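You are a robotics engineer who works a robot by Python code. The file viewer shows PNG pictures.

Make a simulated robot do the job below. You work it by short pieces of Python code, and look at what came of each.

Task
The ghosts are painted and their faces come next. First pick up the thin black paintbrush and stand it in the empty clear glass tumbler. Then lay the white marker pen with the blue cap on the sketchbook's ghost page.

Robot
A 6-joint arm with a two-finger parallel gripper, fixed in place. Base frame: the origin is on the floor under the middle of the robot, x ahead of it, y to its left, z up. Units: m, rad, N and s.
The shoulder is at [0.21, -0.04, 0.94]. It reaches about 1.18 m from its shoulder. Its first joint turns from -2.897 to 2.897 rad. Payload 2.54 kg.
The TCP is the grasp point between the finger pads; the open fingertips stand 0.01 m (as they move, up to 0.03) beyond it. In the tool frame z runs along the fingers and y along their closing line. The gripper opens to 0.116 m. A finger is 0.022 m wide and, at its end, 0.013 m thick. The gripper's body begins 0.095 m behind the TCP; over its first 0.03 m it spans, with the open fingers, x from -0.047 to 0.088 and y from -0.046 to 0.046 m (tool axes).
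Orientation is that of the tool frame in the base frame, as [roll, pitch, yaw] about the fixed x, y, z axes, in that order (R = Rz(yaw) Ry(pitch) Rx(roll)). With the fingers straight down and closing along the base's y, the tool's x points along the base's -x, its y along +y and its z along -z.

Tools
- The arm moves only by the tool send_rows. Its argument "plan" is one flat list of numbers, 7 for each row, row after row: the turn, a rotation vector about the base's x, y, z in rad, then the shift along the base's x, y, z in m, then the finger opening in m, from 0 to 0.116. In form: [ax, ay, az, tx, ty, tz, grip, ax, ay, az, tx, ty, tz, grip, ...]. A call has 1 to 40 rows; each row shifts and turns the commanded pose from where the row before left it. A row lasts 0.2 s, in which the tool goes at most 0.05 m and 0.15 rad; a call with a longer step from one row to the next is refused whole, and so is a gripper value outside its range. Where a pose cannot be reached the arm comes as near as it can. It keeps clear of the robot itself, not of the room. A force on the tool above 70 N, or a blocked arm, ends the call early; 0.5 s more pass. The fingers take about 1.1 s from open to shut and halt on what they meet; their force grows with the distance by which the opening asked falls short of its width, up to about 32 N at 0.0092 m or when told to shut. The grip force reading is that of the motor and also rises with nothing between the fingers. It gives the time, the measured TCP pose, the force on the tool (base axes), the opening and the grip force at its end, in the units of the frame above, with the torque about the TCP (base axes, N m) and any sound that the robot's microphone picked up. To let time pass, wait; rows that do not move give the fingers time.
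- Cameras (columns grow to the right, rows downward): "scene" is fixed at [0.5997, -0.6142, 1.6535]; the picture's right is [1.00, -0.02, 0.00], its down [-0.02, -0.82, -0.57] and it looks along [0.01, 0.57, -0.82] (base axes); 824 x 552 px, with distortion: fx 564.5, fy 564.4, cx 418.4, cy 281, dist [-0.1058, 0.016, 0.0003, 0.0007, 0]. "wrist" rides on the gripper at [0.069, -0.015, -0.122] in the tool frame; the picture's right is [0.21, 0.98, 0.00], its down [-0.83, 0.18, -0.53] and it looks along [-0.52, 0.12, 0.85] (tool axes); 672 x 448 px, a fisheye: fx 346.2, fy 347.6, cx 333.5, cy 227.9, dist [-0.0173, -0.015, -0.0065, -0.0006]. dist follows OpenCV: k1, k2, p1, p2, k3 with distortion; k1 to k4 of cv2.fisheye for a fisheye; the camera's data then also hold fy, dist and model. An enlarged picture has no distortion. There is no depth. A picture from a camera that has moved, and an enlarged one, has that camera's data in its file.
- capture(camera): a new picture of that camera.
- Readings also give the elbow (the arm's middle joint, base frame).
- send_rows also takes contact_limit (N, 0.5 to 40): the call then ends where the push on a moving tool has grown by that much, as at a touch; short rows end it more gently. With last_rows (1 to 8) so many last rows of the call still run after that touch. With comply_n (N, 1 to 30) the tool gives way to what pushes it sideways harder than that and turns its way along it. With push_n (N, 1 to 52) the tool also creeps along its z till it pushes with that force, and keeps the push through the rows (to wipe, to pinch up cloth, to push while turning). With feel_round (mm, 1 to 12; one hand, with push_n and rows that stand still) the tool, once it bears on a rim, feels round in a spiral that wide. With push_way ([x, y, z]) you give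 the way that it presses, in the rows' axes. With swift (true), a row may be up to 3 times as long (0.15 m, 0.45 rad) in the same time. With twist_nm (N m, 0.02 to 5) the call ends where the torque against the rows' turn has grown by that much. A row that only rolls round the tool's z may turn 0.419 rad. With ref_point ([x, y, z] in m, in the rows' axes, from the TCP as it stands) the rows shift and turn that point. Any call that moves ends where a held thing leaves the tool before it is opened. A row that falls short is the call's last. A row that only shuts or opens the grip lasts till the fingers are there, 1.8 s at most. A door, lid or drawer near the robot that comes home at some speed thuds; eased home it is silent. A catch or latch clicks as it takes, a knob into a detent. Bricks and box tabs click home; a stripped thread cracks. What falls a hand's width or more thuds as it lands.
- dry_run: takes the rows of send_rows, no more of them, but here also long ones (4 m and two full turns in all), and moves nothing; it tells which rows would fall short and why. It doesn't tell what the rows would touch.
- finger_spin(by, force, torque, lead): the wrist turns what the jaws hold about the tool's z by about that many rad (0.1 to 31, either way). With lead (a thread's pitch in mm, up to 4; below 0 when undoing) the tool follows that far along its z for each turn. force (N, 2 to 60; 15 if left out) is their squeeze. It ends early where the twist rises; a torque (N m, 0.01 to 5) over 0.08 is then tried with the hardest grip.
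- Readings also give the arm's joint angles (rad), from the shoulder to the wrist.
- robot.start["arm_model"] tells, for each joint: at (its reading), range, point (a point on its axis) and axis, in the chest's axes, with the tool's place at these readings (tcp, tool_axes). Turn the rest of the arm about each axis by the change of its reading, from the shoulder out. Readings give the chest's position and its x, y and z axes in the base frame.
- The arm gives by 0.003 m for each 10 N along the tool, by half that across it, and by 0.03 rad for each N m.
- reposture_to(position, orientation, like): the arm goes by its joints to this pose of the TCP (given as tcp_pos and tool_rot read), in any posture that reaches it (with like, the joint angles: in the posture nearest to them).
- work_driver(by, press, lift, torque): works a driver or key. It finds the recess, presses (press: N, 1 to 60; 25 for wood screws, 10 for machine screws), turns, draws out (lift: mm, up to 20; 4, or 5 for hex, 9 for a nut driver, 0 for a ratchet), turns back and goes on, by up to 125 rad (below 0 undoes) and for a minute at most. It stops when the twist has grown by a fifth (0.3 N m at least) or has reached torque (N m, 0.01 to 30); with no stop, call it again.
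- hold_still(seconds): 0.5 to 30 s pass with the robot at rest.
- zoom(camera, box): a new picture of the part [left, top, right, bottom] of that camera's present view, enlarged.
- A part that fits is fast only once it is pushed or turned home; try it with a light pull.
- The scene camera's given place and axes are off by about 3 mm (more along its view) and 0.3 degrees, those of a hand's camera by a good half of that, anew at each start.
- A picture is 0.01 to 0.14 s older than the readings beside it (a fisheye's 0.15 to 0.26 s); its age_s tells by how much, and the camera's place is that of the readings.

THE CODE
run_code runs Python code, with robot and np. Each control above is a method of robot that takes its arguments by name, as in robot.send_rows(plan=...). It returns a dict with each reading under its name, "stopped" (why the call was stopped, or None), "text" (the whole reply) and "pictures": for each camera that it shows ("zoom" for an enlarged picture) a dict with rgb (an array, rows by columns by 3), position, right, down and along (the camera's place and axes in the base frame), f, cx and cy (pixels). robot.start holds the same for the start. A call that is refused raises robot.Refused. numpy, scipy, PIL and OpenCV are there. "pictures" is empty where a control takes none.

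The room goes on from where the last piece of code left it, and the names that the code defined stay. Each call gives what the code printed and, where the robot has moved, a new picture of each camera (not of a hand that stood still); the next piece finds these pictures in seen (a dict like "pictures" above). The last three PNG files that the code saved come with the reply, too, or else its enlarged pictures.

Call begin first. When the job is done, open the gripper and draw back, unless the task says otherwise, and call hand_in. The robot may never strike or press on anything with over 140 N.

Request:
begin()

```text
The code runs in /workdir/runs/start0.
t: 0.0
tcp_pos: [0.3927, -0.3659, 1.0651]
tool_rot: [-3.14, 0.002, -3.141]
ft_force: [-0.5, 0.1, -0.5]
ft_torque: [-0.01, -0.01, -0.01]
gripper_width: 0.1159
gripper_force: 0.0
joint angles: [1.061, -0.269, 0.0, 1.721, 0.002, 1.571, -1.063]
elbow: [0.1517, 0.0623, 1.3696]
chest position: [0.2102, -0.001, 0.9394]
chest axes: [[1.0, 0.0, -0.0005], [0.0, 1.0, 0.0007], [0.0005, -0.0007, 1.0]]
at 0 s; pictures: scene, wrist
```

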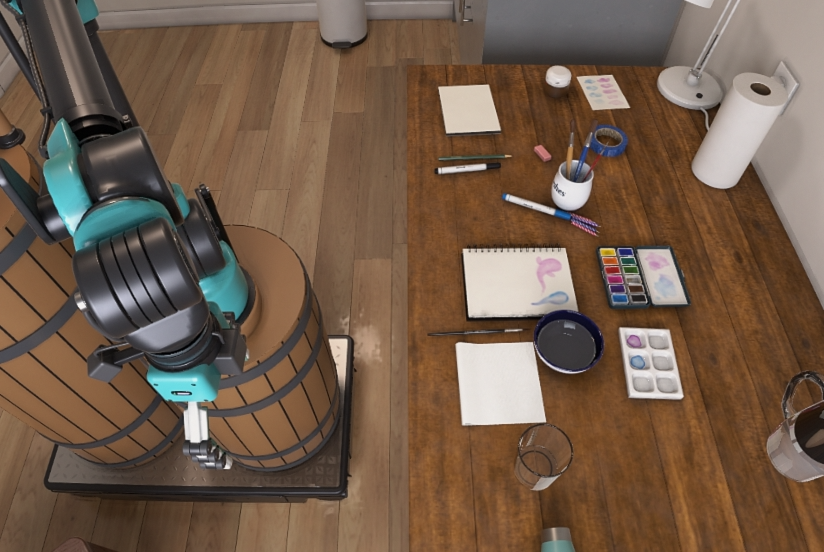

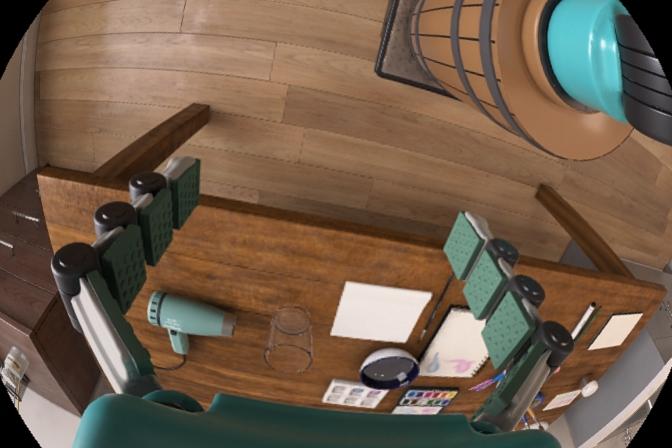

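```python
print(robot.start.keys())
print(robot.start['arm_model'])
for k,v in robot.start['pictures'].items():
    print(k,{a:b for a,b in v.items() if a!='rgb'})
z1=robot.zoom(camera='scene',box=[410,280,630,430])
z2=robot.zoom(camera='scene',box=[420,120,640,270])
z3=robot.zoom(camera='scene',box=[450,390,670,540])
print(z1['text'])
print({a:b for a,b in z1['pictures']['zoom'].items() if a!='rgb'}, z1['pictures']['zoom']['rgb'].shape)
```

```text
dict_keys(['stopped', 'text', 't', 'tcp_pos', 'tool_rot', 'ft_force', 'ft_torque', 'gripper_width', 'gripper_force', 'joint angles', 'elbow', 'chest position', 'chest axes', 'pictures', 'arm_model'])
{'at': [1.06203, -0.26843, 0.0, 1.7202, 0.00087, 1.5701, -1.06238], 'range': [[-2.86234, 2.86234], [-0.90757, 1.46608], [0.0, 0.0], [0.48869, 2.9147], [-2.86234, 2.86234], [-2.00713, 2.00713], [-3.00197, 3.00197]], 'point': [[-0.0004, -0.0395, -0.1592], [-0.0005, -0.0394, 0.0008], [-0.0178, -0.0083, 0.1296], [-0.0582, 0.064, 0.43], [0.132, -0.277, 0.3715], [0.1807, -0.3643, 0.3716], [0.1808, -0.3643, 0.3066]], 'axis': [[0.0005, -0.0007, -1.0], [0.0, 0.0, 0.0], [0.0, 0.0, 0.0], [0.0, 0.0, 0.0], [0.4872, -0.8733, 0.0008], [0.8733, 0.4871, 0.001], [0.0016, -0.0008, -1.0]], 'slides': [False, False, False, False, False, False, False], 'tcp': [0.1811, -0.3645, 0.1266], 'tool_axes': [[-1.0, -0.0004, -0.0016], [-0.0004, 1.0, -0.0008], [0.0016, -0.0008, -1.0]]}
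scene {'position': array([ 0.5997, -0.6142,  1.6535]), 'right': array([ 0.9998, -0.0199,  0.    ]), 'down': array([-0.0164, -0.8223, -0.5688]), 'along': array([ 0.0113,  0.5687, -0.8225]), 'f': 564.5, 'cx': 418.4, 'cy': 281.0, 'fy': 564.4, 'dist': array([-0.1058,  0.016 ,  0.0003,  0.0007,  0.    ]), 'model': 'radial', 'age_s': 0.045}
wrist {'position': array([ 0.3217, -0.3813,  1.1871]), 'right': array([-2.140e-01,  9.768e-01, -6.000e-04]), 'down': array([0.8256, 0.1812, 0.5344]), 'along': array([ 0.5221,  0.1138, -0.8453]), 'f': 346.2, 'cx': 333.5, 'cy': 227.9, 'fy': 347.6, 'dist': array([-0.0173, -0.015 , -0.0065, -0.0006]), 'model': 'fisheye', 'age_s': 0.226}
3.58 times; it has an f, cx and cy of its own
{'position': array([ 0.5997, -0.6142,  1.6535]), 'right': array([ 0.9998, -0.0199,  0.    ]), 'down': array([-0.0164, -0.8223, -0.5688]), 'along': array([ 0.0113,  0.5687, -0.8225]), 'f': 2022.0, 'cx': 39.7, 'cy': 3.8, 'age_s': 0.045} (549, 824, 3)
at 0 s; pictures: 002_zoom.png, 003_zoom.png, 004_zoom.png
```

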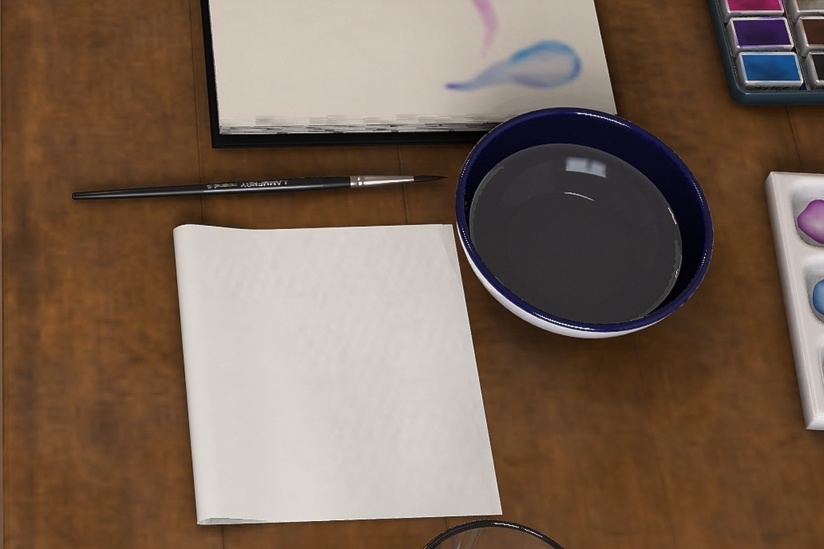

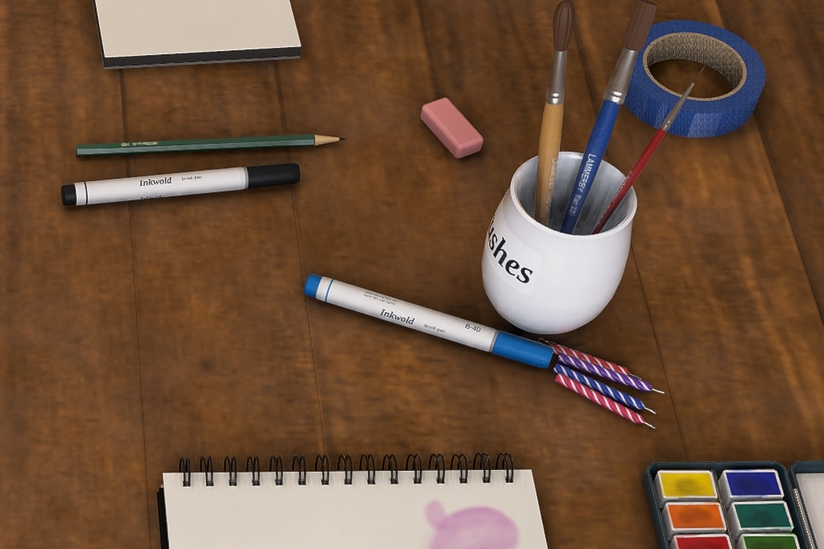

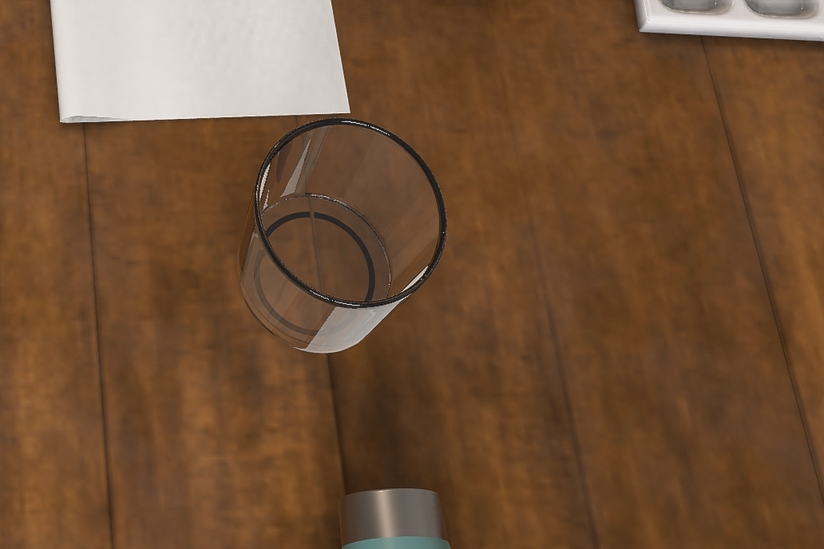

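```python
import cv2, numpy as np
from scipy.spatial.transform import Rotation as Rot
from PIL import Image
def ray(p,u,v):
    f=p['f']; fy=p.get('fy',f)
    K=np.array([[f,0,p['cx']],[0,fy,p['cy']],[0,0,1.]])
    pt=np.array([[[u,v]]],float)
    m=p.get('model')
    if m=='fisheye':
        x,y=cv2.fisheye.undistortPoints(pt,K,np.array(p['dist'],float))[0,0]
    elif m=='radial':
        x,y=cv2.undistortPointsIter(pt,K,np.array(p['dist'],float),None,None,(3,100,1e-9))[0,0]
    else:
        x,y=(u-p['cx'])/f,(v-p['cy'])/fy
    d=x*np.array(p['right'])+y*np.array(p['down'])+np.array(p['along'])
    return np.array(p['position']),d/np.linalg.norm(d)
def proj(p,X):
    X=np.atleast_2d(X)-p['position']
    c=np.stack([X@p['right'],X@p['down'],X@p['along']],1)
    f=p['f']; fy=p.get('fy',f)
    K=np.array([[f,0,p['cx']],[0,fy,p['cy']],[0,0,1.]])
    m=p.get('model')
    if m=='fisheye':
        return cv2.fisheye.projectPoints(c[None],np.zeros(3),np.zeros(3),K,np.array(p['dist'],float))[0][0]
    d=np.array(p['dist'],float) if m=='radial' else np.zeros(5)
    return cv2.projectPoints(c,np.zeros(3),np.zeros(3),K,d)[0][:,0]
def onz(p,u,v,z):
    o,d=ray(p,u,v); return o+d*(z-o[2])/d[2]
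def tri(*obs):
    A=np.zeros((3,3));b=np.zeros(3);rs=[ray(*o) for o in obs]
    for o,d in rs:
        M=np.eye(3)-np.outer(d,d);A+=M;b+=M@o
    X=np.linalg.solve(A,b)
    return X,[np.linalg.norm(np.cross(X-o,d)) for o,d in rs]
np.set_printoptions(precision=4,suppress=True)
S0=robot.start['pictures']['scene'];W0=robot.start['pictures']['wrist']
Z1=z1['pictures']['zoom'];Z2=z2['pictures']['zoom'];Z3=z3['pictures']['zoom']
w1=robot.zoom(camera='wrist',box=[320,260,500,380]);WZ1=w1['pictures']['zoom']
w2=robot.zoom(camera='wrist',box=[200,280,350,380]);WZ2=w2['pictures']['zoom']
print(tri((Z1,198,524),(W0,346,282)))
print(tri((Z1,501,514),(W0,331,334)))
print(tri((Z1,174,228),(W0,432,292)))
```

```text
(array([ 0.6786, -0.285 ,  0.7638]), [np.float64(0.002542198776819263), np.float64(0.0025421987768195274)])
(array([ 0.8187, -0.2802,  0.757 ]), [np.float64(0.0028852682425043693), np.float64(0.002885268242504315)])
(array([ 0.6762, -0.1314,  0.7598]), [np.float64(0.0019863638782530117), np.float64(0.001986363878252907)])
at 0 s; pictures: 005_zoom.png, 006_zoom.png
```

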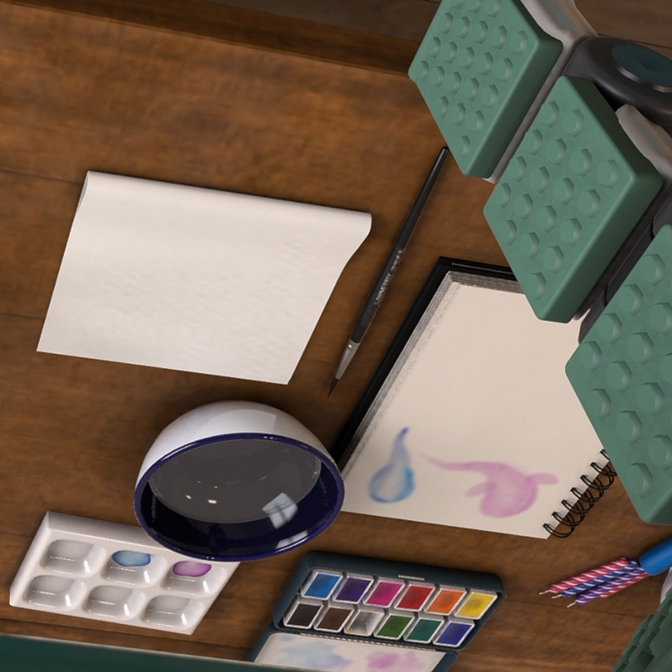

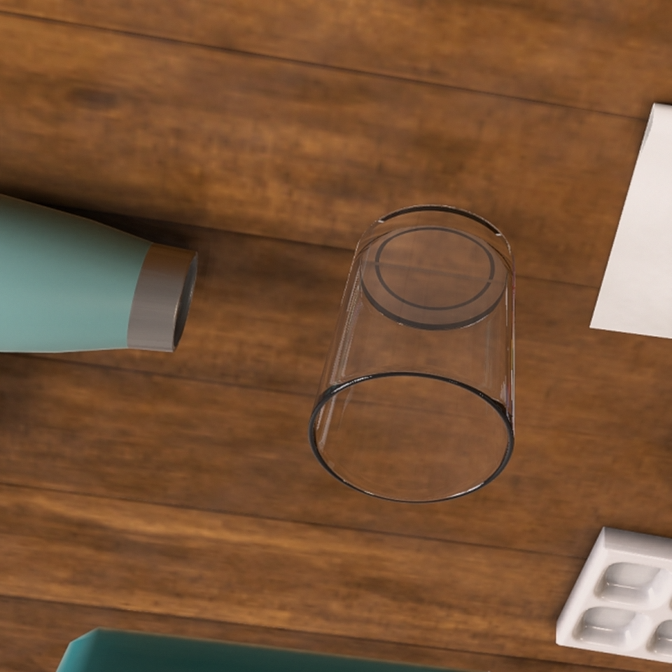

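```python
print('brush end',tri((Z1,72,196),(WZ1,446,148)))
print('brush tip',tri((Z1,446,178),(WZ1,329,396)))
print('ferrule',tri((Z1,351,182),(WZ1,353,345)))
print('towel',tri((Z1,501,514),(WZ1,37,350)),tri((Z1,452,224),(WZ1,289,384)))
print('rim c',tri((Z3,351,213),(WZ2,412,437)))
print('bot c',tri((Z3,315,272),(WZ2,435,268)))
print('book',tri((Z1,220,133),(WZ1,448,271)))
zt=0.755
for n,u,v in [('mk end',307,285),('mk cap',553,358),('cap start',494,342)]:
    print(n,onz(Z2,u,v,zt+.006))
for u,v in [(465,249),(566,248),(578,312),(468,316)]: print(onz(S0,u,v,zt+.015))
for u,v in [(255,205),(446,225),(340,119),(360,307)]: print(onz(Z3,u,v,0.86))
for u,v in [(456,205),(713,245),(565,107),(600,333)]: print(onz(Z1,u,v,0.81))
print('bowl',tri((Z1,585,221),(WZ1,239,495)))
```

```text
brush end (array([ 0.6256, -0.113 ,  0.7626]), [np.float64(0.0026289366012512247), np.float64(0.002628936601251037)])
brush tip (array([ 0.8147, -0.1065,  0.7649]), [np.float64(0.0036123008761062255), np.float64(0.003612300876106311)])
ferrule (array([ 0.7657, -0.1108,  0.769 ]), [np.float64(0.003105318273853105), np.float64(0.0031053182738530645)])
towel (array([ 0.818 , -0.2809,  0.76  ]), [np.float64(0.0031699306034476973), np.float64(0.0031699306034475377)]) (array([ 0.8155, -0.1299,  0.7597]), [np.float64(0.003650701672651319), np.float64(0.003650701672651327)])
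rim c (array([ 0.7907, -0.3575,  0.8495]), [np.float64(0.0034290028401381878), np.float64(0.0034290028401382667)])
bot c (array([ 0.7905, -0.3573,  0.7638]), [np.float64(0.0033134537044026686), np.float64(0.0033134537044025663)])
book (array([ 0.7021, -0.0801,  0.7668]), [np.float64(0.002607969229842468), np.float64(0.0026079692298423825)])
mk end [0.7987 0.2214 0.761 ]
mk cap [0.9366 0.1606 0.761 ]
cap start [0.9041 0.1737 0.761 ]
[0.7057 0.072  0.77  ]
[0.9083 0.071  0.77  ]
[ 0.9053 -0.0788  0.77  ]
[ 0.7009 -0.0828  0.77  ]
[ 0.7479 -0.3602  0.86  ]
[ 0.8257 -0.3701  0.86  ]
[ 0.7886 -0.3241  0.86  ]
[ 0.7852 -0.4023  0.86  ]
[ 0.8065 -0.151   0.81  ]
[ 0.924  -0.1746  0.81  ]
[ 0.8674 -0.0976  0.81  ]
[ 0.863  -0.2185  0.81  ]
bowl (array([ 0.8702, -0.1498,  0.7984]), [np.float64(0.004188910891757312), np.float64(0.004188910891757295)])
at 0 s; pictures: none, as the robot has not moved
```

```python
state={'r':robot.start,'g':0.116}
def cur():
    r=state['r']; return np.array(r['tcp_pos'],float),Rot.from_euler('xyz',r['tool_rot'])
def show(r):
    print({k:r.get(k) for k in ['stopped','t','tcp_pos','tool_rot','ft_force','ft_torque','gripper_width','gripper_force','joint angles']})
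    ex=[l for l in r['text'].split('\n') if not l.split(':')[0] in ('t','tcp_pos','tool_rot','ft_force','ft_torque','gripper_width','gripper_force','joint angles','elbow','chest position','chest axes')]
    if ex: print('  ',' | '.join(ex))
def rows(p0,R0,p1,R1,g,step=0.03,astep=0.1):
    dp=np.array(p1)-p0; rv=(R1*R0.inv()).as_rotvec()
    n=max(1,int(np.ceil(max(np.linalg.norm(dp)/step,np.linalg.norm(rv)/astep))))
    return [list(rv/n)+list(dp/n)+[g] for _ in range(n)]
def send(rs,quiet=False,**kw):
    for i in range(0,len(rs),40):
        r=robot.send_rows(plan=[float(x) for row in rs[i:i+40] for x in row],**kw)
        state['r']=r; state['g']=rs[min(i+39,len(rs)-1)][6]
        if r['stopped']: break
    if not quiet: show(r)
    return r
def goto(p,R=None,g=None,step=0.03,astep=0.1,quiet=False,**kw):
    p0,R0=cur()
    return send(rows(p0,R0,p,R0 if R is None else R,state['g'] if g is None else g,step,astep),quiet=quiet,**kw)
def grip(g,n=1,quiet=False):
    return send([[0,0,0,0,0,0,g]]*n,quiet=quiet)
def down(yaw=0,tilt=0):
    # yaw about base z; tilt>0 swings the fingers toward +x (before yaw)
    return Rot.from_euler('z',yaw)*Rot.from_euler('y',-tilt)*Rot.from_matrix(np.diag([-1.,1,-1]))
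def dry(*wps):
    p0,R0=cur();rs=[]
    for p,R in wps:
        rs+=rows(p0,R0,p,R,state['g'],0.1,0.3);p0,R0=np.array(p),R
    print(robot.dry_run(plan=[float(x) for row in rs for x in row])['text'])
dry(([0.72,-0.11,0.98],down()),([0.74,-0.11,0.78],down()),([0.72,-0.11,1.05],down()),([0.8,-0.36,1.05],down(-0.5,1.15)),([0.8,-0.36,0.88],down(-0.5,1.15)))
goto([0.60,-0.2,1.05],down())
r=goto([0.72,-0.11,0.92],down(),g=0.016)
```

```text
every row is in reach
{'stopped': None, 't': 3.0, 'tcp_pos': [0.5984, -0.2004, 1.0483], 'tool_rot': [-3.142, 0.002, -3.141], 'ft_force': [0.0, 0.2, -0.2], 'ft_torque': [-0.01, 0.01, -0.02], 'gripper_width': 0.1159, 'gripper_force': 0.1, 'joint angles': [0.391, -0.148, 0.0, 1.789, 0.0, 1.571, -0.391]}
   joints allow a turn about the tool's z of: [3.316, -2.618]
{'stopped': None, 't': 4.9, 'tcp_pos': [0.7205, -0.1096, 0.9233], 'tool_rot': [-3.142, -0.002, 3.14], 'ft_force': [-1.0, -0.3, -0.7], 'ft_torque': [0.03, 0.02, -0.01], 'gripper_width': 0.0157, 'gripper_force': 0.1, 'joint angles': [0.134, 0.18, 0.0, 2.128, -0.002, 1.573, -0.133]}
   joints allow a turn about the tool's z of: [3.142, -2.793]
at 5 s; pictures: scene, wrist
```

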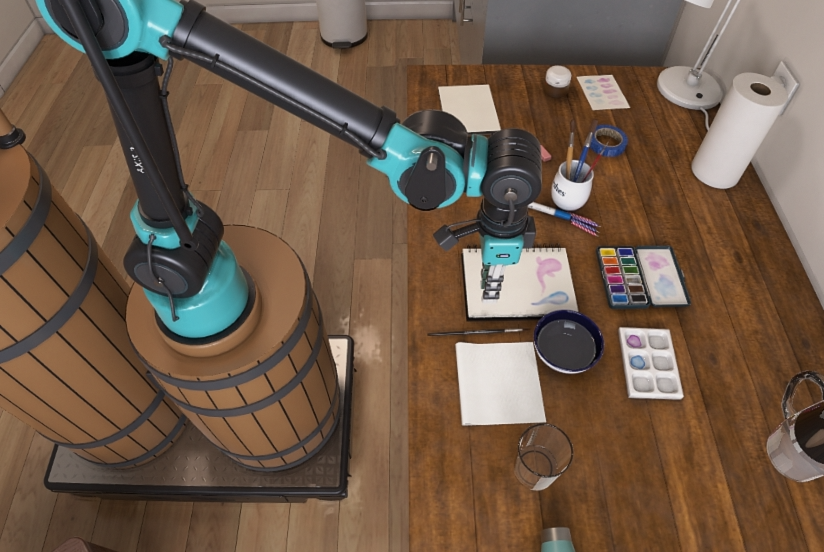

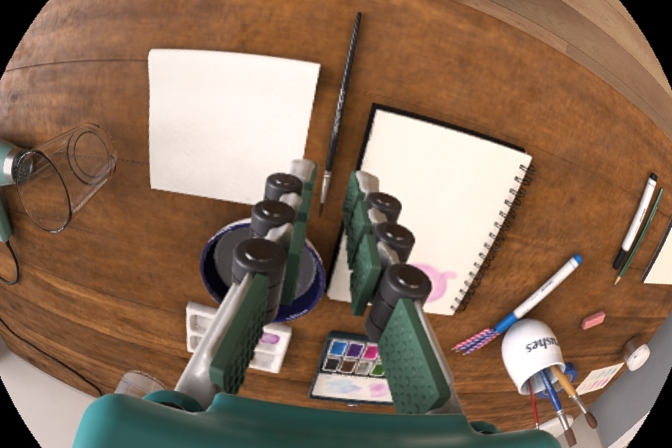

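```python
W1=seen['wrist'];S1=seen['scene']
A=robot.zoom(camera='wrist',box=[230,0,450,240])['pictures']['zoom']
B=robot.zoom(camera='scene',box=[425,205,575,345])['pictures']['zoom']
C=robot.zoom(camera='wrist',box=[260,140,410,260])['pictures']['zoom']
print(A['rgb'].shape,B['rgb'].shape,C['rgb'].shape)
```

```text
(672, 672, 3) (549, 824, 3) (672, 672, 3)
at 5 s; pictures: 011_zoom.png, 012_zoom.png, 013_zoom.png
```

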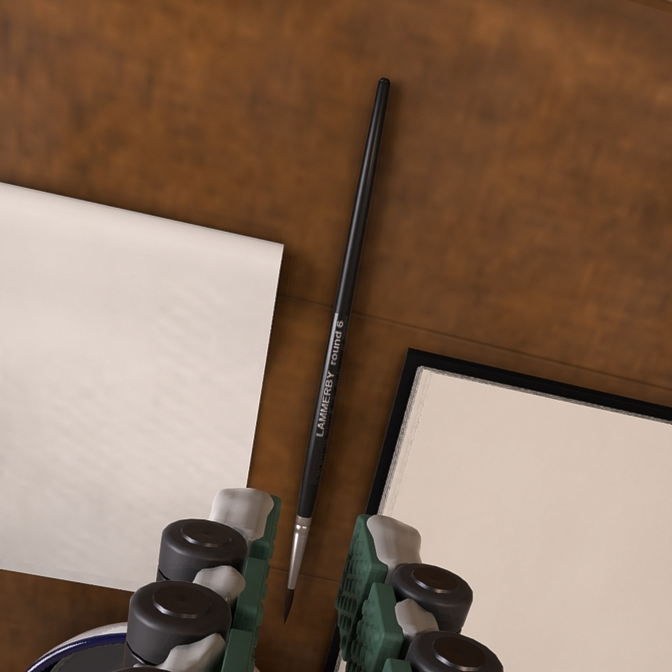

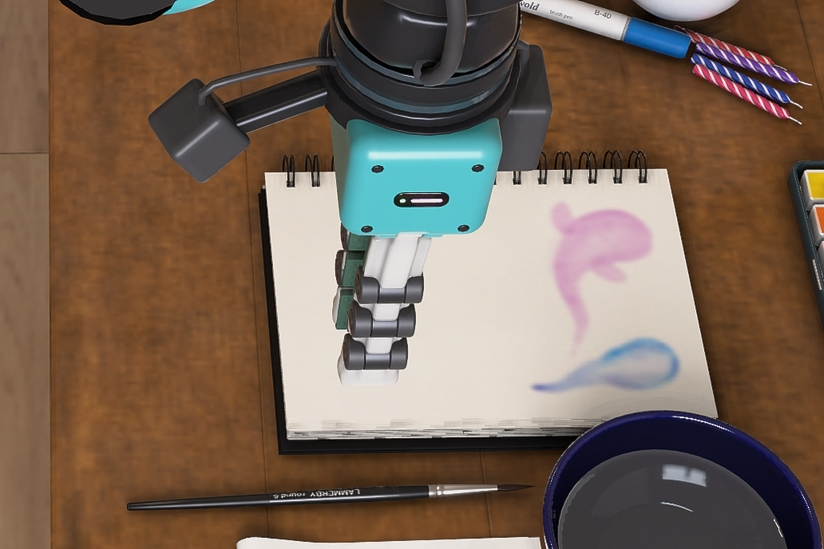

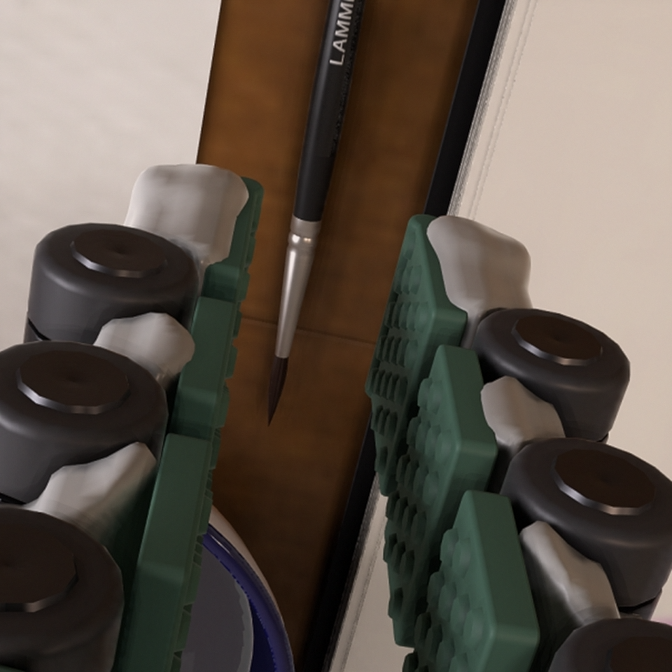

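```python
for n,a,b,c in [('end',(384,79),(72,196),(446,148)),('tip',(285,624),(446,178),(329,396)),('fer',(304,517),(351,182),(353,345)),('towel',(283,244),(176,226),(372,215)),('cover',(409,349),(212,146),(440,257))]:
    print(n,'all',tri((A,*a),(Z1,*b),(WZ1,*c)))
    print('   w+s',tri((A,*a),(Z1,*b)),'w+w',tri((A,*a),(WZ1,*c)))
p,R=cur()
# fingertip
print('tip L', tri((A,215,490),(B,341,383)))
# fingertip pad corner, assuming x=0.011 in the tool frame
for u,v in [(262,182),(415,217)]:
    o,d=ray(C,u,v);o=R.inv().apply(o-p);d=R.inv().apply(d)
    print(o+d*(0.011-o[0])/d[0])
o,d=ray(C,368,392);o=R.inv().apply(o-p);d=R.inv().apply(d);print(o+d*(-0.011-o[0])/d[0])
print(onz(A,384,79,.758),onz(A,304,517,.759),onz(A,285,624,.758),onz(A,409,349,.758),onz(A,368,510,.758),onz(A,283,244,.756),onz(A,247,487,.756))
```

```text
end all (array([ 0.6272, -0.1096,  0.7583]), [np.float64(0.0015851998781799444), np.float64(0.003645883870083231), np.float64(0.002396854900719862)])
   w+s (array([ 0.6263, -0.1074,  0.7473]), [np.float64(4.7386398733893224e-05), np.float64(4.738639873384584e-05)]) w+w (array([ 0.6276, -0.1084,  0.7606]), [np.float64(0.00024322584974691535), np.float64(0.000243225849746768)])
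tip all (array([ 0.8176, -0.103 ,  0.7612]), [np.float64(0.002420492546473892), np.float64(0.005068320617670834), np.float64(0.0028393227250745287)])
   w+s (array([ 0.82  , -0.1018,  0.7537]), [np.float64(0.0031606098970069114), np.float64(0.0031606098970069704)]) w+w (array([ 0.8177, -0.1011,  0.7635]), [np.float64(0.00034383306332216304), np.float64(0.00034383306332191963)])
fer all (array([ 0.7685, -0.106 ,  0.7636]), [np.float64(0.0030161126580359617), np.float64(0.00479348083814627), np.float64(0.0030266452107239644)])
   w+s (array([ 0.7711, -0.103 ,  0.7514]), [np.float64(0.0022428887274463165), np.float64(0.0022428887274462753)]) w+w (array([ 0.7683, -0.1044,  0.7664]), [np.float64(0.0016563781112824017), np.float64(0.001656378111282702)])
towel all (array([ 0.6775, -0.13  ,  0.7602]), [np.float64(0.0008445783324791382), np.float64(0.0024226081327812354), np.float64(0.001886128368550468)])
   w+s (array([ 0.6778, -0.1293,  0.7539]), [np.float64(9.682212715601444e-05), np.float64(9.682212715587088e-05)]) w+w (array([ 0.6769, -0.1292,  0.7625]), [np.float64(6.832469338221463e-05), np.float64(6.832469338231953e-05)])
cover all (array([ 0.7001, -0.0811,  0.7575]), [np.float64(0.001868783332150472), np.float64(0.0037428618438988203), np.float64(0.0021424451402876736)])
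   w+s (array([ 0.7014, -0.0775,  0.7449]), [np.float64(0.001233644819390594), np.float64(0.001233644819390569)]) w+w (array([ 0.7004, -0.0799,  0.7595]), [np.float64(0.0003824625022947213), np.float64(0.0003824625022949085)])
tip L (array([ 0.7122, -0.1321,  0.8927]), [np.float64(0.0006892846428141739), np.float64(0.0006892846428140536)])
[ 0.011  -0.0089  0.0251]
[0.011  0.0077 0.0242]
[-0.011   0.0077  0.0246]
[ 0.6273 -0.108   0.758 ] [ 0.7702 -0.1027  0.759 ] [ 0.8206 -0.1005  0.758 ] [ 0.7004 -0.0793  0.758 ] [ 0.7623 -0.0785  0.758 ] [ 0.6775 -0.1293  0.756 ] [ 0.7638 -0.1268  0.756 ]
at 5 s; pictures: none, as the robot has not moved
```

```python
yawb=0.037
goto([0.751,-0.1035,0.86],down(yawb),g=0.016,quiet=True)
r=goto([0.751,-0.1035,0.805],down(yawb),g=0.016,step=0.015)
robot.hold_still(seconds=0.5)
A2=robot.zoom(camera='wrist',box=[230,20,450,260])['pictures']['zoom']
B2=robot.zoom(camera='scene',box=[440,270,560,360])['pictures']['zoom']
```

```text
{'stopped': None, 't': 7.0, 'tcp_pos': [0.7497, -0.1038, 0.8048], 'tool_rot': [3.141, 0.0, -3.099], 'ft_force': [-0.3, 0.0, -0.4], 'ft_torque': [-0.02, -0.01, -0.01], 'gripper_width': 0.0157, 'gripper_force': 0.0, 'joint angles': [0.117, 0.415, 0.0, 2.414, 0.0, 1.569, -0.159]}
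   joints allow a turn about the tool's z of: [3.142, -2.793]
at 8 s; pictures: scene, wrist, 017_zoom.png, 018_zoom.png
```

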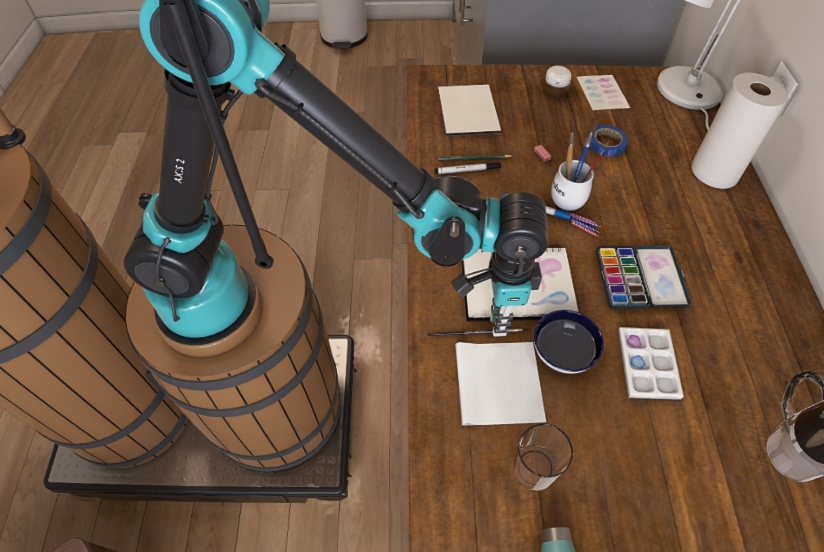

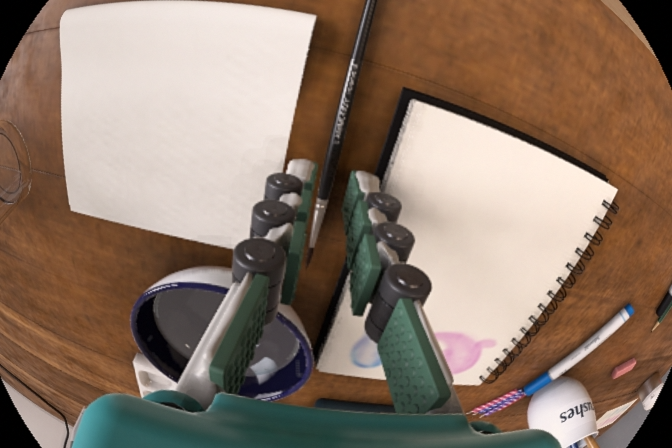

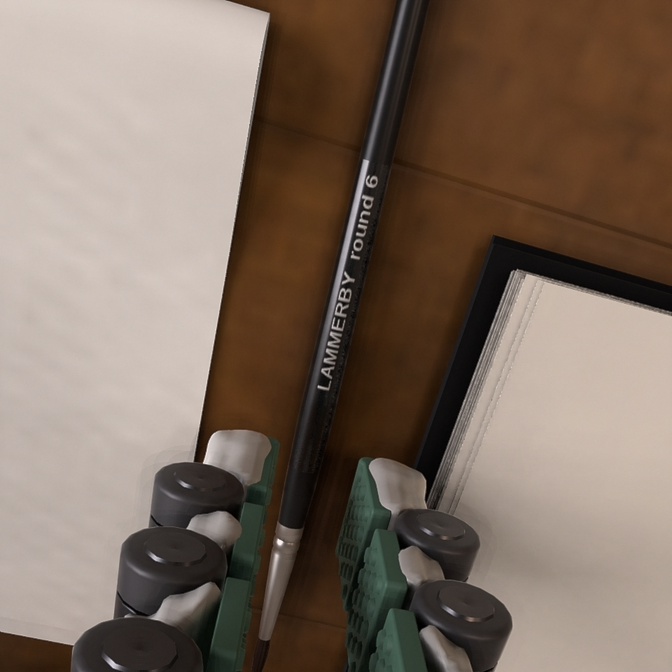

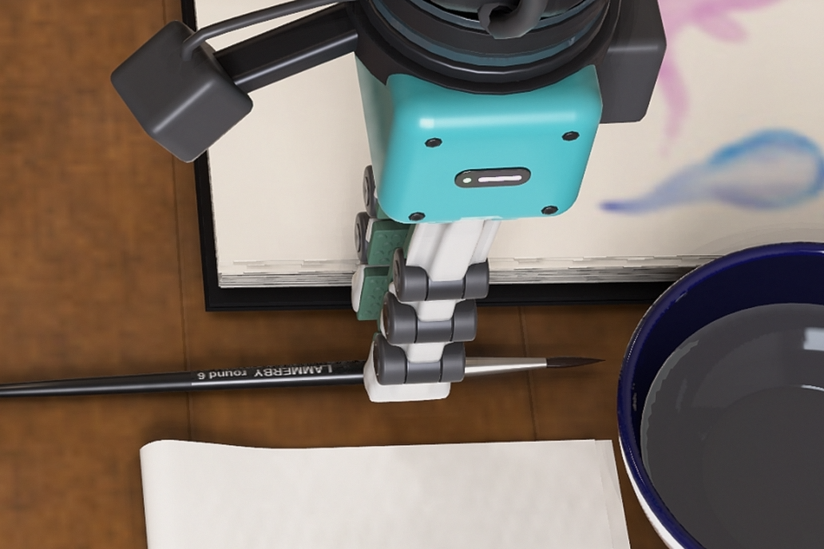

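```python
print('fer',tri((A,304,517),(A2,290,528)))
print('cover',tri((A,409,349),(A2,493,237)))
print('towel',tri((A,283,244),(A2,269,13)))
print('6',tri((A,340,325),(A2,372,181)))
print('L',tri((A,321,435),(A2,324,388)))
p,R=cur()
for z in (0.755,0.759):
  for u,v in [(290,528),(310,440),(376,162),(413,5)]:
    X=onz(A2,u,v,z);print(z,X,R.inv().apply(X-p))
```

```text
fer (array([ 0.7745, -0.1029,  0.7491]), [np.float64(0.0010102769189099564), np.float64(0.0010102769189099768)])
cover (array([ 0.6994, -0.0802,  0.7563]), [np.float64(0.0017006986245831938), np.float64(0.0017006986245831843)])
towel (array([ 0.6751, -0.1297,  0.7848]), [np.float64(0.0009409040947701713), np.float64(0.0009409040947702463)])
6 (array([ 0.6926, -0.1085,  0.7878]), [np.float64(0.0015621138877444163), np.float64(0.001562113887744454)])
L (array([ 0.7693, -0.0955,  0.6501]), [np.float64(0.000275170994738303), np.float64(0.0002751709947383577)])
0.755 [ 0.7717 -0.1045  0.755 ] [-0.022  -0.0016  0.0498]
0.755 [ 0.7488 -0.1055  0.755 ] [ 0.001  -0.0017  0.0498]
0.755 [ 0.6916 -0.1075  0.755 ] [ 0.0583 -0.0012  0.0498]
0.755 [ 0.6667 -0.1084  0.755 ] [ 0.0831 -0.0011  0.0498]
0.759 [ 0.7696 -0.1049  0.759 ] [-0.0199 -0.002   0.0458]
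0.759 [ 0.7472 -0.1059  0.759 ] [ 0.0026 -0.002   0.0458]
0.759 [ 0.6913 -0.1078  0.759 ] [ 0.0585 -0.0015  0.0458]
0.759 [ 0.6671 -0.1087  0.759 ] [ 0.0828 -0.0014  0.0458]
at 8 s; pictures: none, as the robot has not moved
```

```python
send([[0,0,-0.004,0.001,-0.0012,-0.008,0.016]],quiet=True)
r=send([[0,0,0,0,0,-0.0015,0.016]]*16,contact_limit=3)
A3=robot.zoom(camera='wrist',box=[250,90,420,260])['pictures']['zoom']
B3=robot.zoom(camera='scene',box=[440,280,560,360])['pictures']['zoom']
```

```text
{'stopped': "stopped in row 8: the force on the tool changed by as much as was asked; the commanded pose now lies on the row's line, as far along as the tool got", 't': 10.3, 'tcp_pos': [0.7507, -0.1038, 0.79], 'tool_rot': [3.141, -0.001, -3.099], 'ft_force': [0.2, -0.2, 0.4], 'ft_torque': [0.0, -0.01, -0.01], 'gripper_width': 0.0157, 'gripper_force': 0.3, 'joint angles': [0.117, 0.45, 0.0, 2.456, 0.0, 1.569, -0.157]}
   joints allow a turn about the tool's z of: [3.142, -2.793] | stopped in row 8: the force on the tool changed by as much as was asked; the commanded pose now lies on the row's line, as far along as the tool got
at 10 s; pictures: scene, wrist, 022_zoom.png, 023_zoom.png
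```

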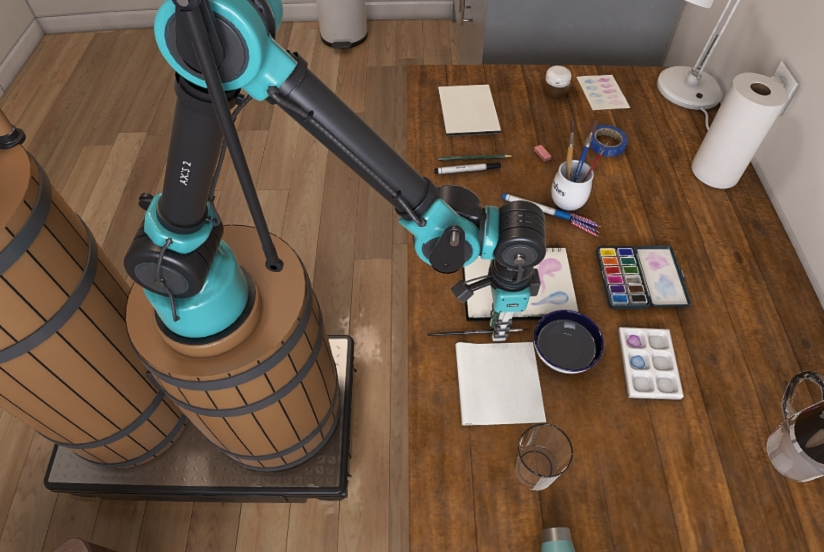

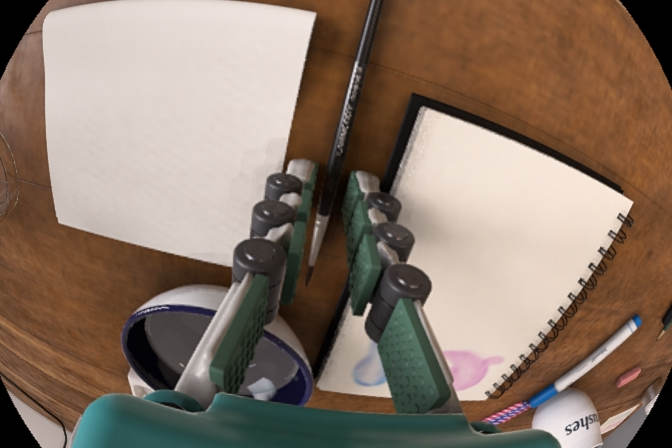

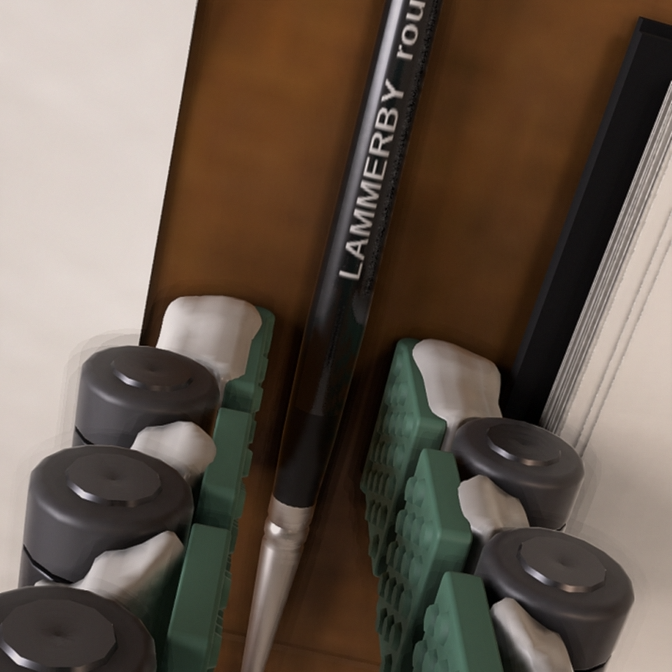

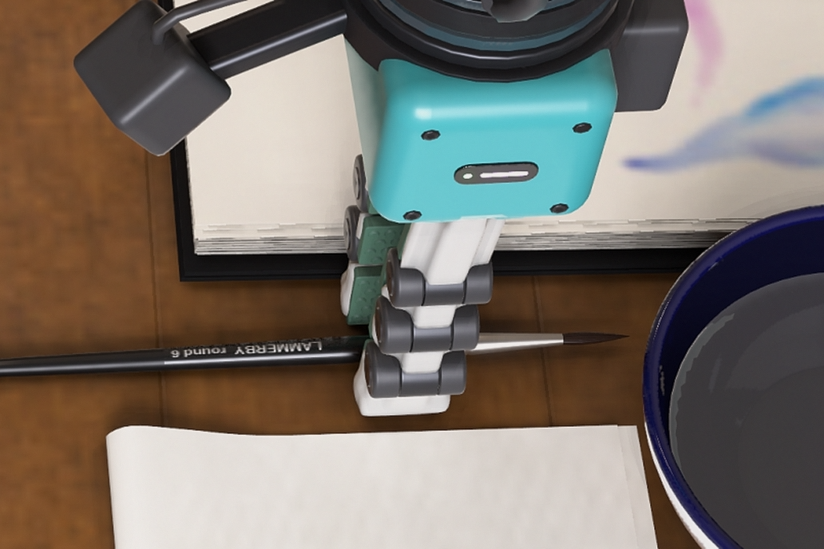

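```python
r=send([[0,0,0,0,0,-0.0005,0.016]]*10,contact_limit=4)
r=robot.hold_still(seconds=0.5);state['r']=r;show(r)
```

```text
{'stopped': "stopped in row 3: the force on the tool changed by as much as was asked; the commanded pose now lies on the row's line, as far along as the tool got", 't': 11.5, 'tcp_pos': [0.7506, -0.104, 0.79], 'tool_rot': [3.141, 0.0, -3.099], 'ft_force': [-0.1, 1.2, 2.1], 'ft_torque': [-0.01, 0.0, 0.0], 'gripper_width': 0.0157, 'gripper_force': 0.2, 'joint angles': [0.117, 0.45, 0.0, 2.456, 0.0, 1.569, -0.159]}
   joints allow a turn about the tool's z of: [3.142, -2.793] | stopped in row 3: the force on the tool changed by as much as was asked; the commanded pose now lies on the row's line, as far along as the tool got
{'stopped': None, 't': 12.0, 'tcp_pos': [0.7506, -0.104, 0.79], 'tool_rot': [3.141, 0.0, -3.099], 'ft_force': [0.8, 1.2, 1.7], 'ft_torque': [0.03, 0.02, 0.01], 'gripper_width': 0.0157, 'gripper_force': 0.1, 'joint angles': [0.117, 0.449, 0.0, 2.456, 0.0, 1.569, -0.159]}
   mean force: [0.46, 0.33, 1.18]
at 12 s; pictures: scene, wrist
```

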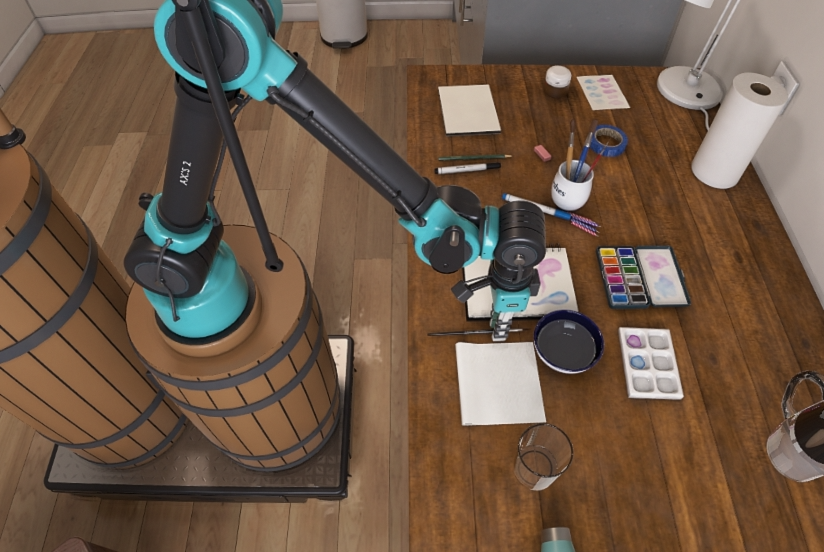

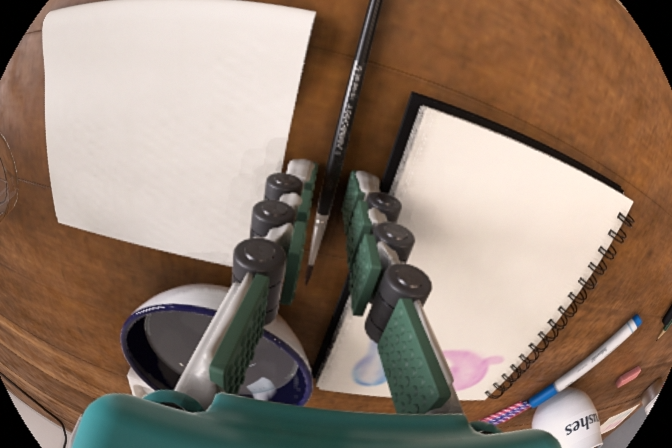

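```python
send([[0,0,0,0,0,0.001,0.016]],quiet=True)
r=grip(0.002,n=3)
A3=robot.zoom(camera='wrist',box=[250,90,420,260])['pictures']['zoom']
```

```text
{'stopped': None, 't': 13.5, 'tcp_pos': [0.7519, -0.1029, 0.7934], 'tool_rot': [-3.141, -0.002, -3.099], 'ft_force': [2.6, -0.7, 9.2], 'ft_torque': [0.0, 0.06, 0.02], 'gripper_width': 0.0, 'gripper_force': 25.5, 'joint angles': [0.117, 0.443, 0.0, 2.443, 0.0, 1.571, -0.159]}
   mean force: [0.74, 0.24, 3.91] | joints allow a turn about the tool's z of: [3.142, -2.793]
at 14 s; pictures: scene, wrist, 030_zoom.png
```

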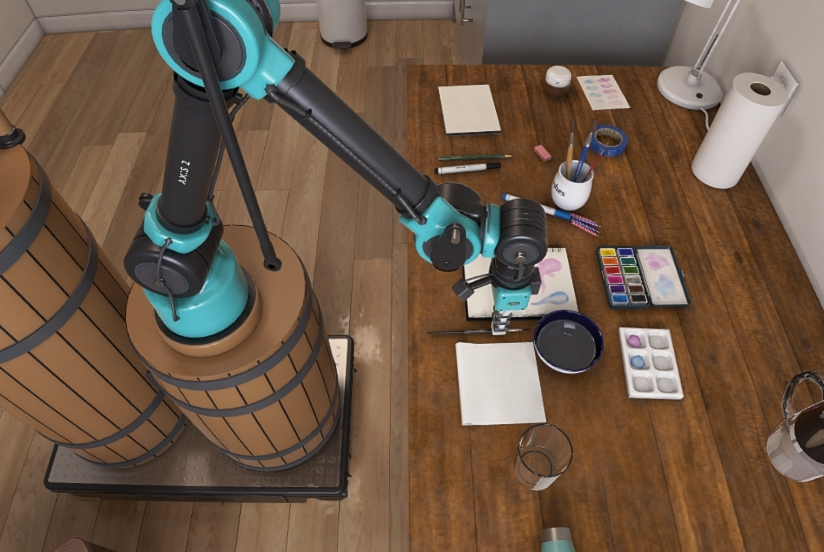

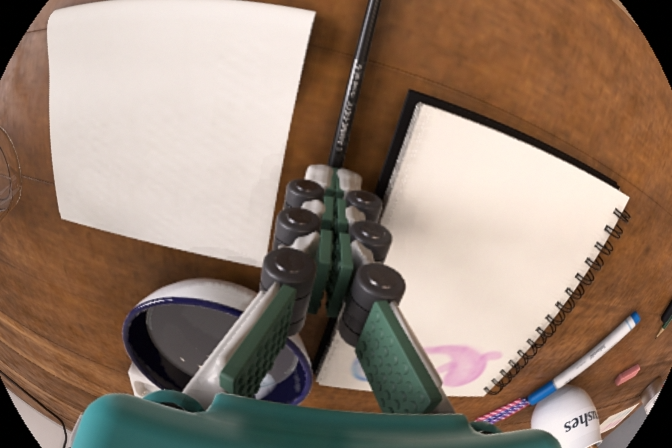

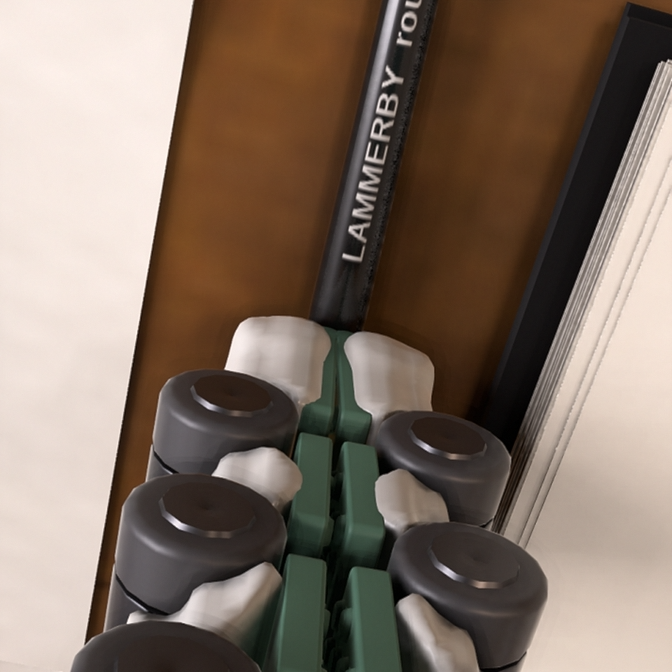

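```python
send([[0,0,0,0,0,0.004,0.002],[0,0,0,0,0,0.004,0.002]],quiet=True)
r=grip(0.012,n=3)
A4=robot.zoom(camera='wrist',box=[250,90,420,260])['pictures']['zoom']
B4=robot.zoom(camera='scene',box=[450,290,550,356])['pictures']['zoom']
```

```text
{'stopped': None, 't': 15.7, 'tcp_pos': [0.7505, -0.1033, 0.7977], 'tool_rot': [3.141, 0.0, -3.099], 'ft_force': [-0.1, -0.2, -1.0], 'ft_torque': [-0.01, -0.01, 0.0], 'gripper_width': 0.012, 'gripper_force': 0.2, 'joint angles': [0.117, 0.436, 0.0, 2.435, 0.002, 1.571, -0.157]}
   mean force: [0.03, -0.05, -0.16] | joints allow a turn about the tool's z of: [3.142, -2.793]
at 16 s; pictures: scene, wrist, 034_zoom.png, 035_zoom.png
```

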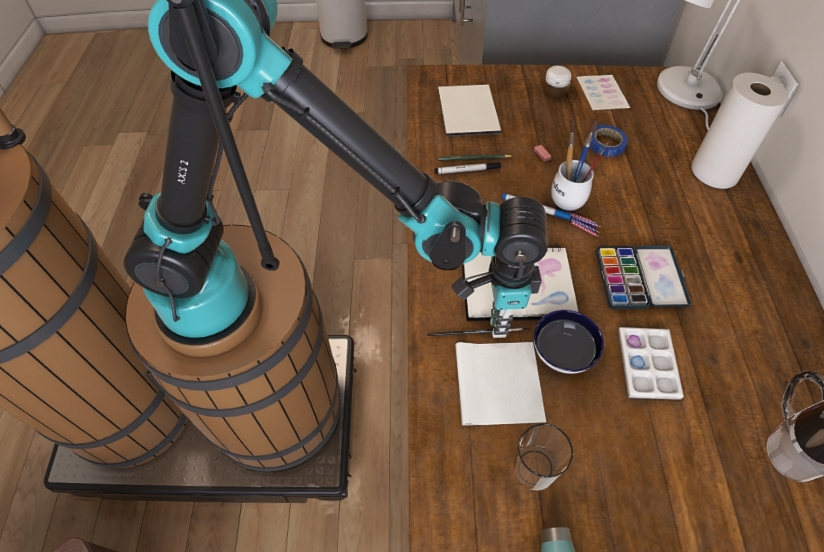

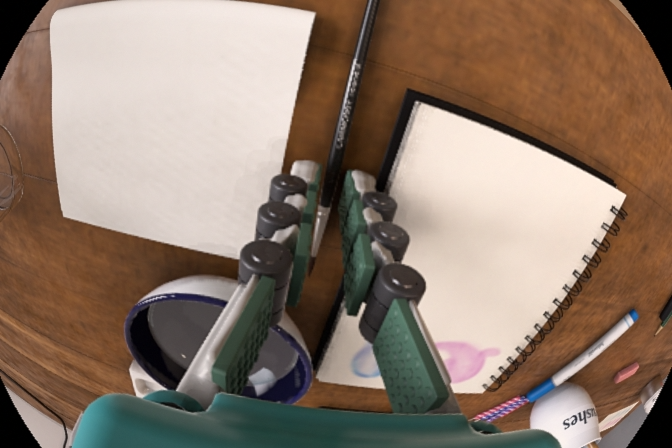

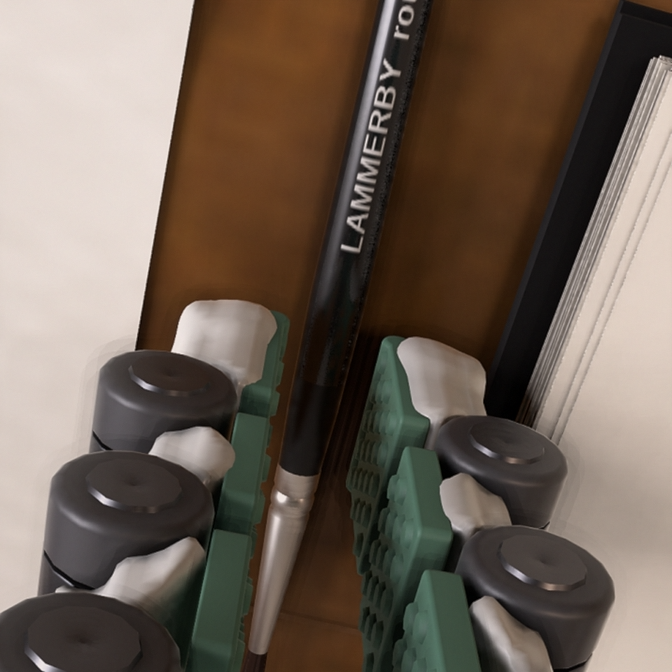

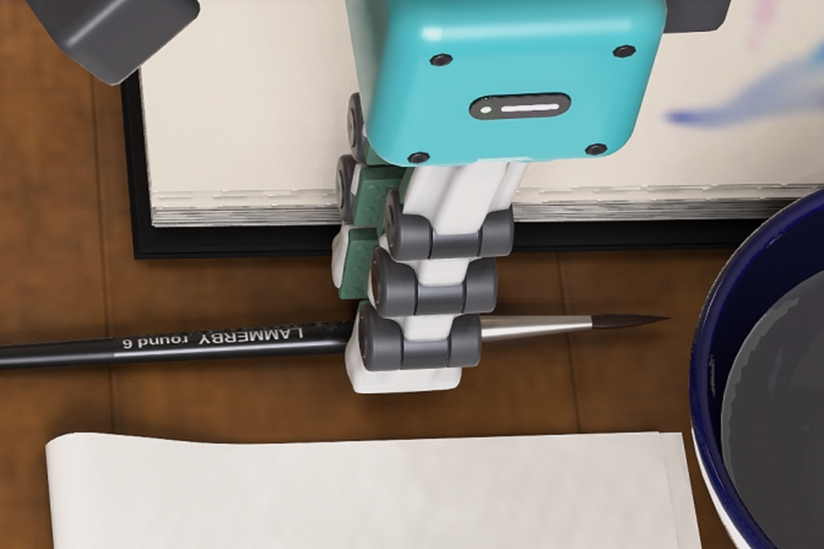

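```python
send([[0,0,0,0,-0.001,-0.002,0.012]],quiet=True)
r=send([[0,0,0,0,0,-0.001,0.012]]*14,contact_limit=5)
r=send([[0,0,0,0,0,-0.0015,0.012]],quiet=True)
for i in range(3):
    r=robot.hold_still(seconds=0.5);state['r']=r;show(r)
A4=robot.zoom(camera='wrist',box=[250,90,420,260])['pictures']['zoom']
B4=robot.zoom(camera='scene',box=[450,290,550,356])['pictures']['zoom']
```

```text
{'stopped': "stopped in row 8: the force on the tool changed by as much as was asked; the commanded pose now lies on the row's line, as far along as the tool got", 't': 18.4, 'tcp_pos': [0.7511, -0.1041, 0.7891], 'tool_rot': [3.141, -0.002, -3.099], 'ft_force': [-0.8, 0.6, 1.1], 'ft_torque': [0.02, 0.02, 0.01], 'gripper_width': 0.012, 'gripper_force': 0.1, 'joint angles': [0.119, 0.45, 0.0, 2.456, 0.0, 1.571, -0.161]}
   joints allow a turn about the tool's z of: [3.142, -2.793] | stopped in row 8: the force on the tool changed by as much as was asked; the commanded pose now lies on the row's line, as far along as the tool got
{'stopped': None, 't': 19.2, 'tcp_pos': [0.7511, -0.1041, 0.789], 'tool_rot': [3.141, 0.0, -3.099], 'ft_force': [1.5, 0.7, 4.2], 'ft_torque': [0.01, -0.03, -0.01], 'gripper_width': 0.012, 'gripper_force': 0.2, 'joint angles': [0.119, 0.45, 0.0, 2.456, 0.002, 1.569, -0.161]}
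   mean force: [0.54, 0.9, 4.11]
{'stopped': None, 't': 19.7, 'tcp_pos': [0.7511, -0.1041, 0.789], 'tool_rot': [3.141, 0.0, -3.099], 'ft_force': [1.5, 1.3, 4.4], 'ft_torque': [-0.05, -0.04, -0.03], 'gripper_width': 0.012, 'gripper_force': 0.1, 'joint angles': [0.119, 0.45, 0.0, 2.456, 0.002, 1.569, -0.161]}
   mean force: [0.83, 1.08, 4.28]
{'stopped': None, 't': 20.2, 'tcp_pos': [0.7511, -0.1041, 0.789], 'tool_rot': [3.141, 0.0, -3.099], 'ft_force': [2.0, 0.5, 4.1], 'ft_torque': [-0.01, -0.01, 0.03], 'gripper_width': 0.012, 'gripper_force': 0.1, 'joint angles': [0.119, 0.45, 0.0, 2.456, 0.002, 1.569, -0.161]}
   mean force: [0.73, 0.89, 4.11]
at 20 s; pictures: scene, wrist, 043_zoom.png, 044_zoom.png
```

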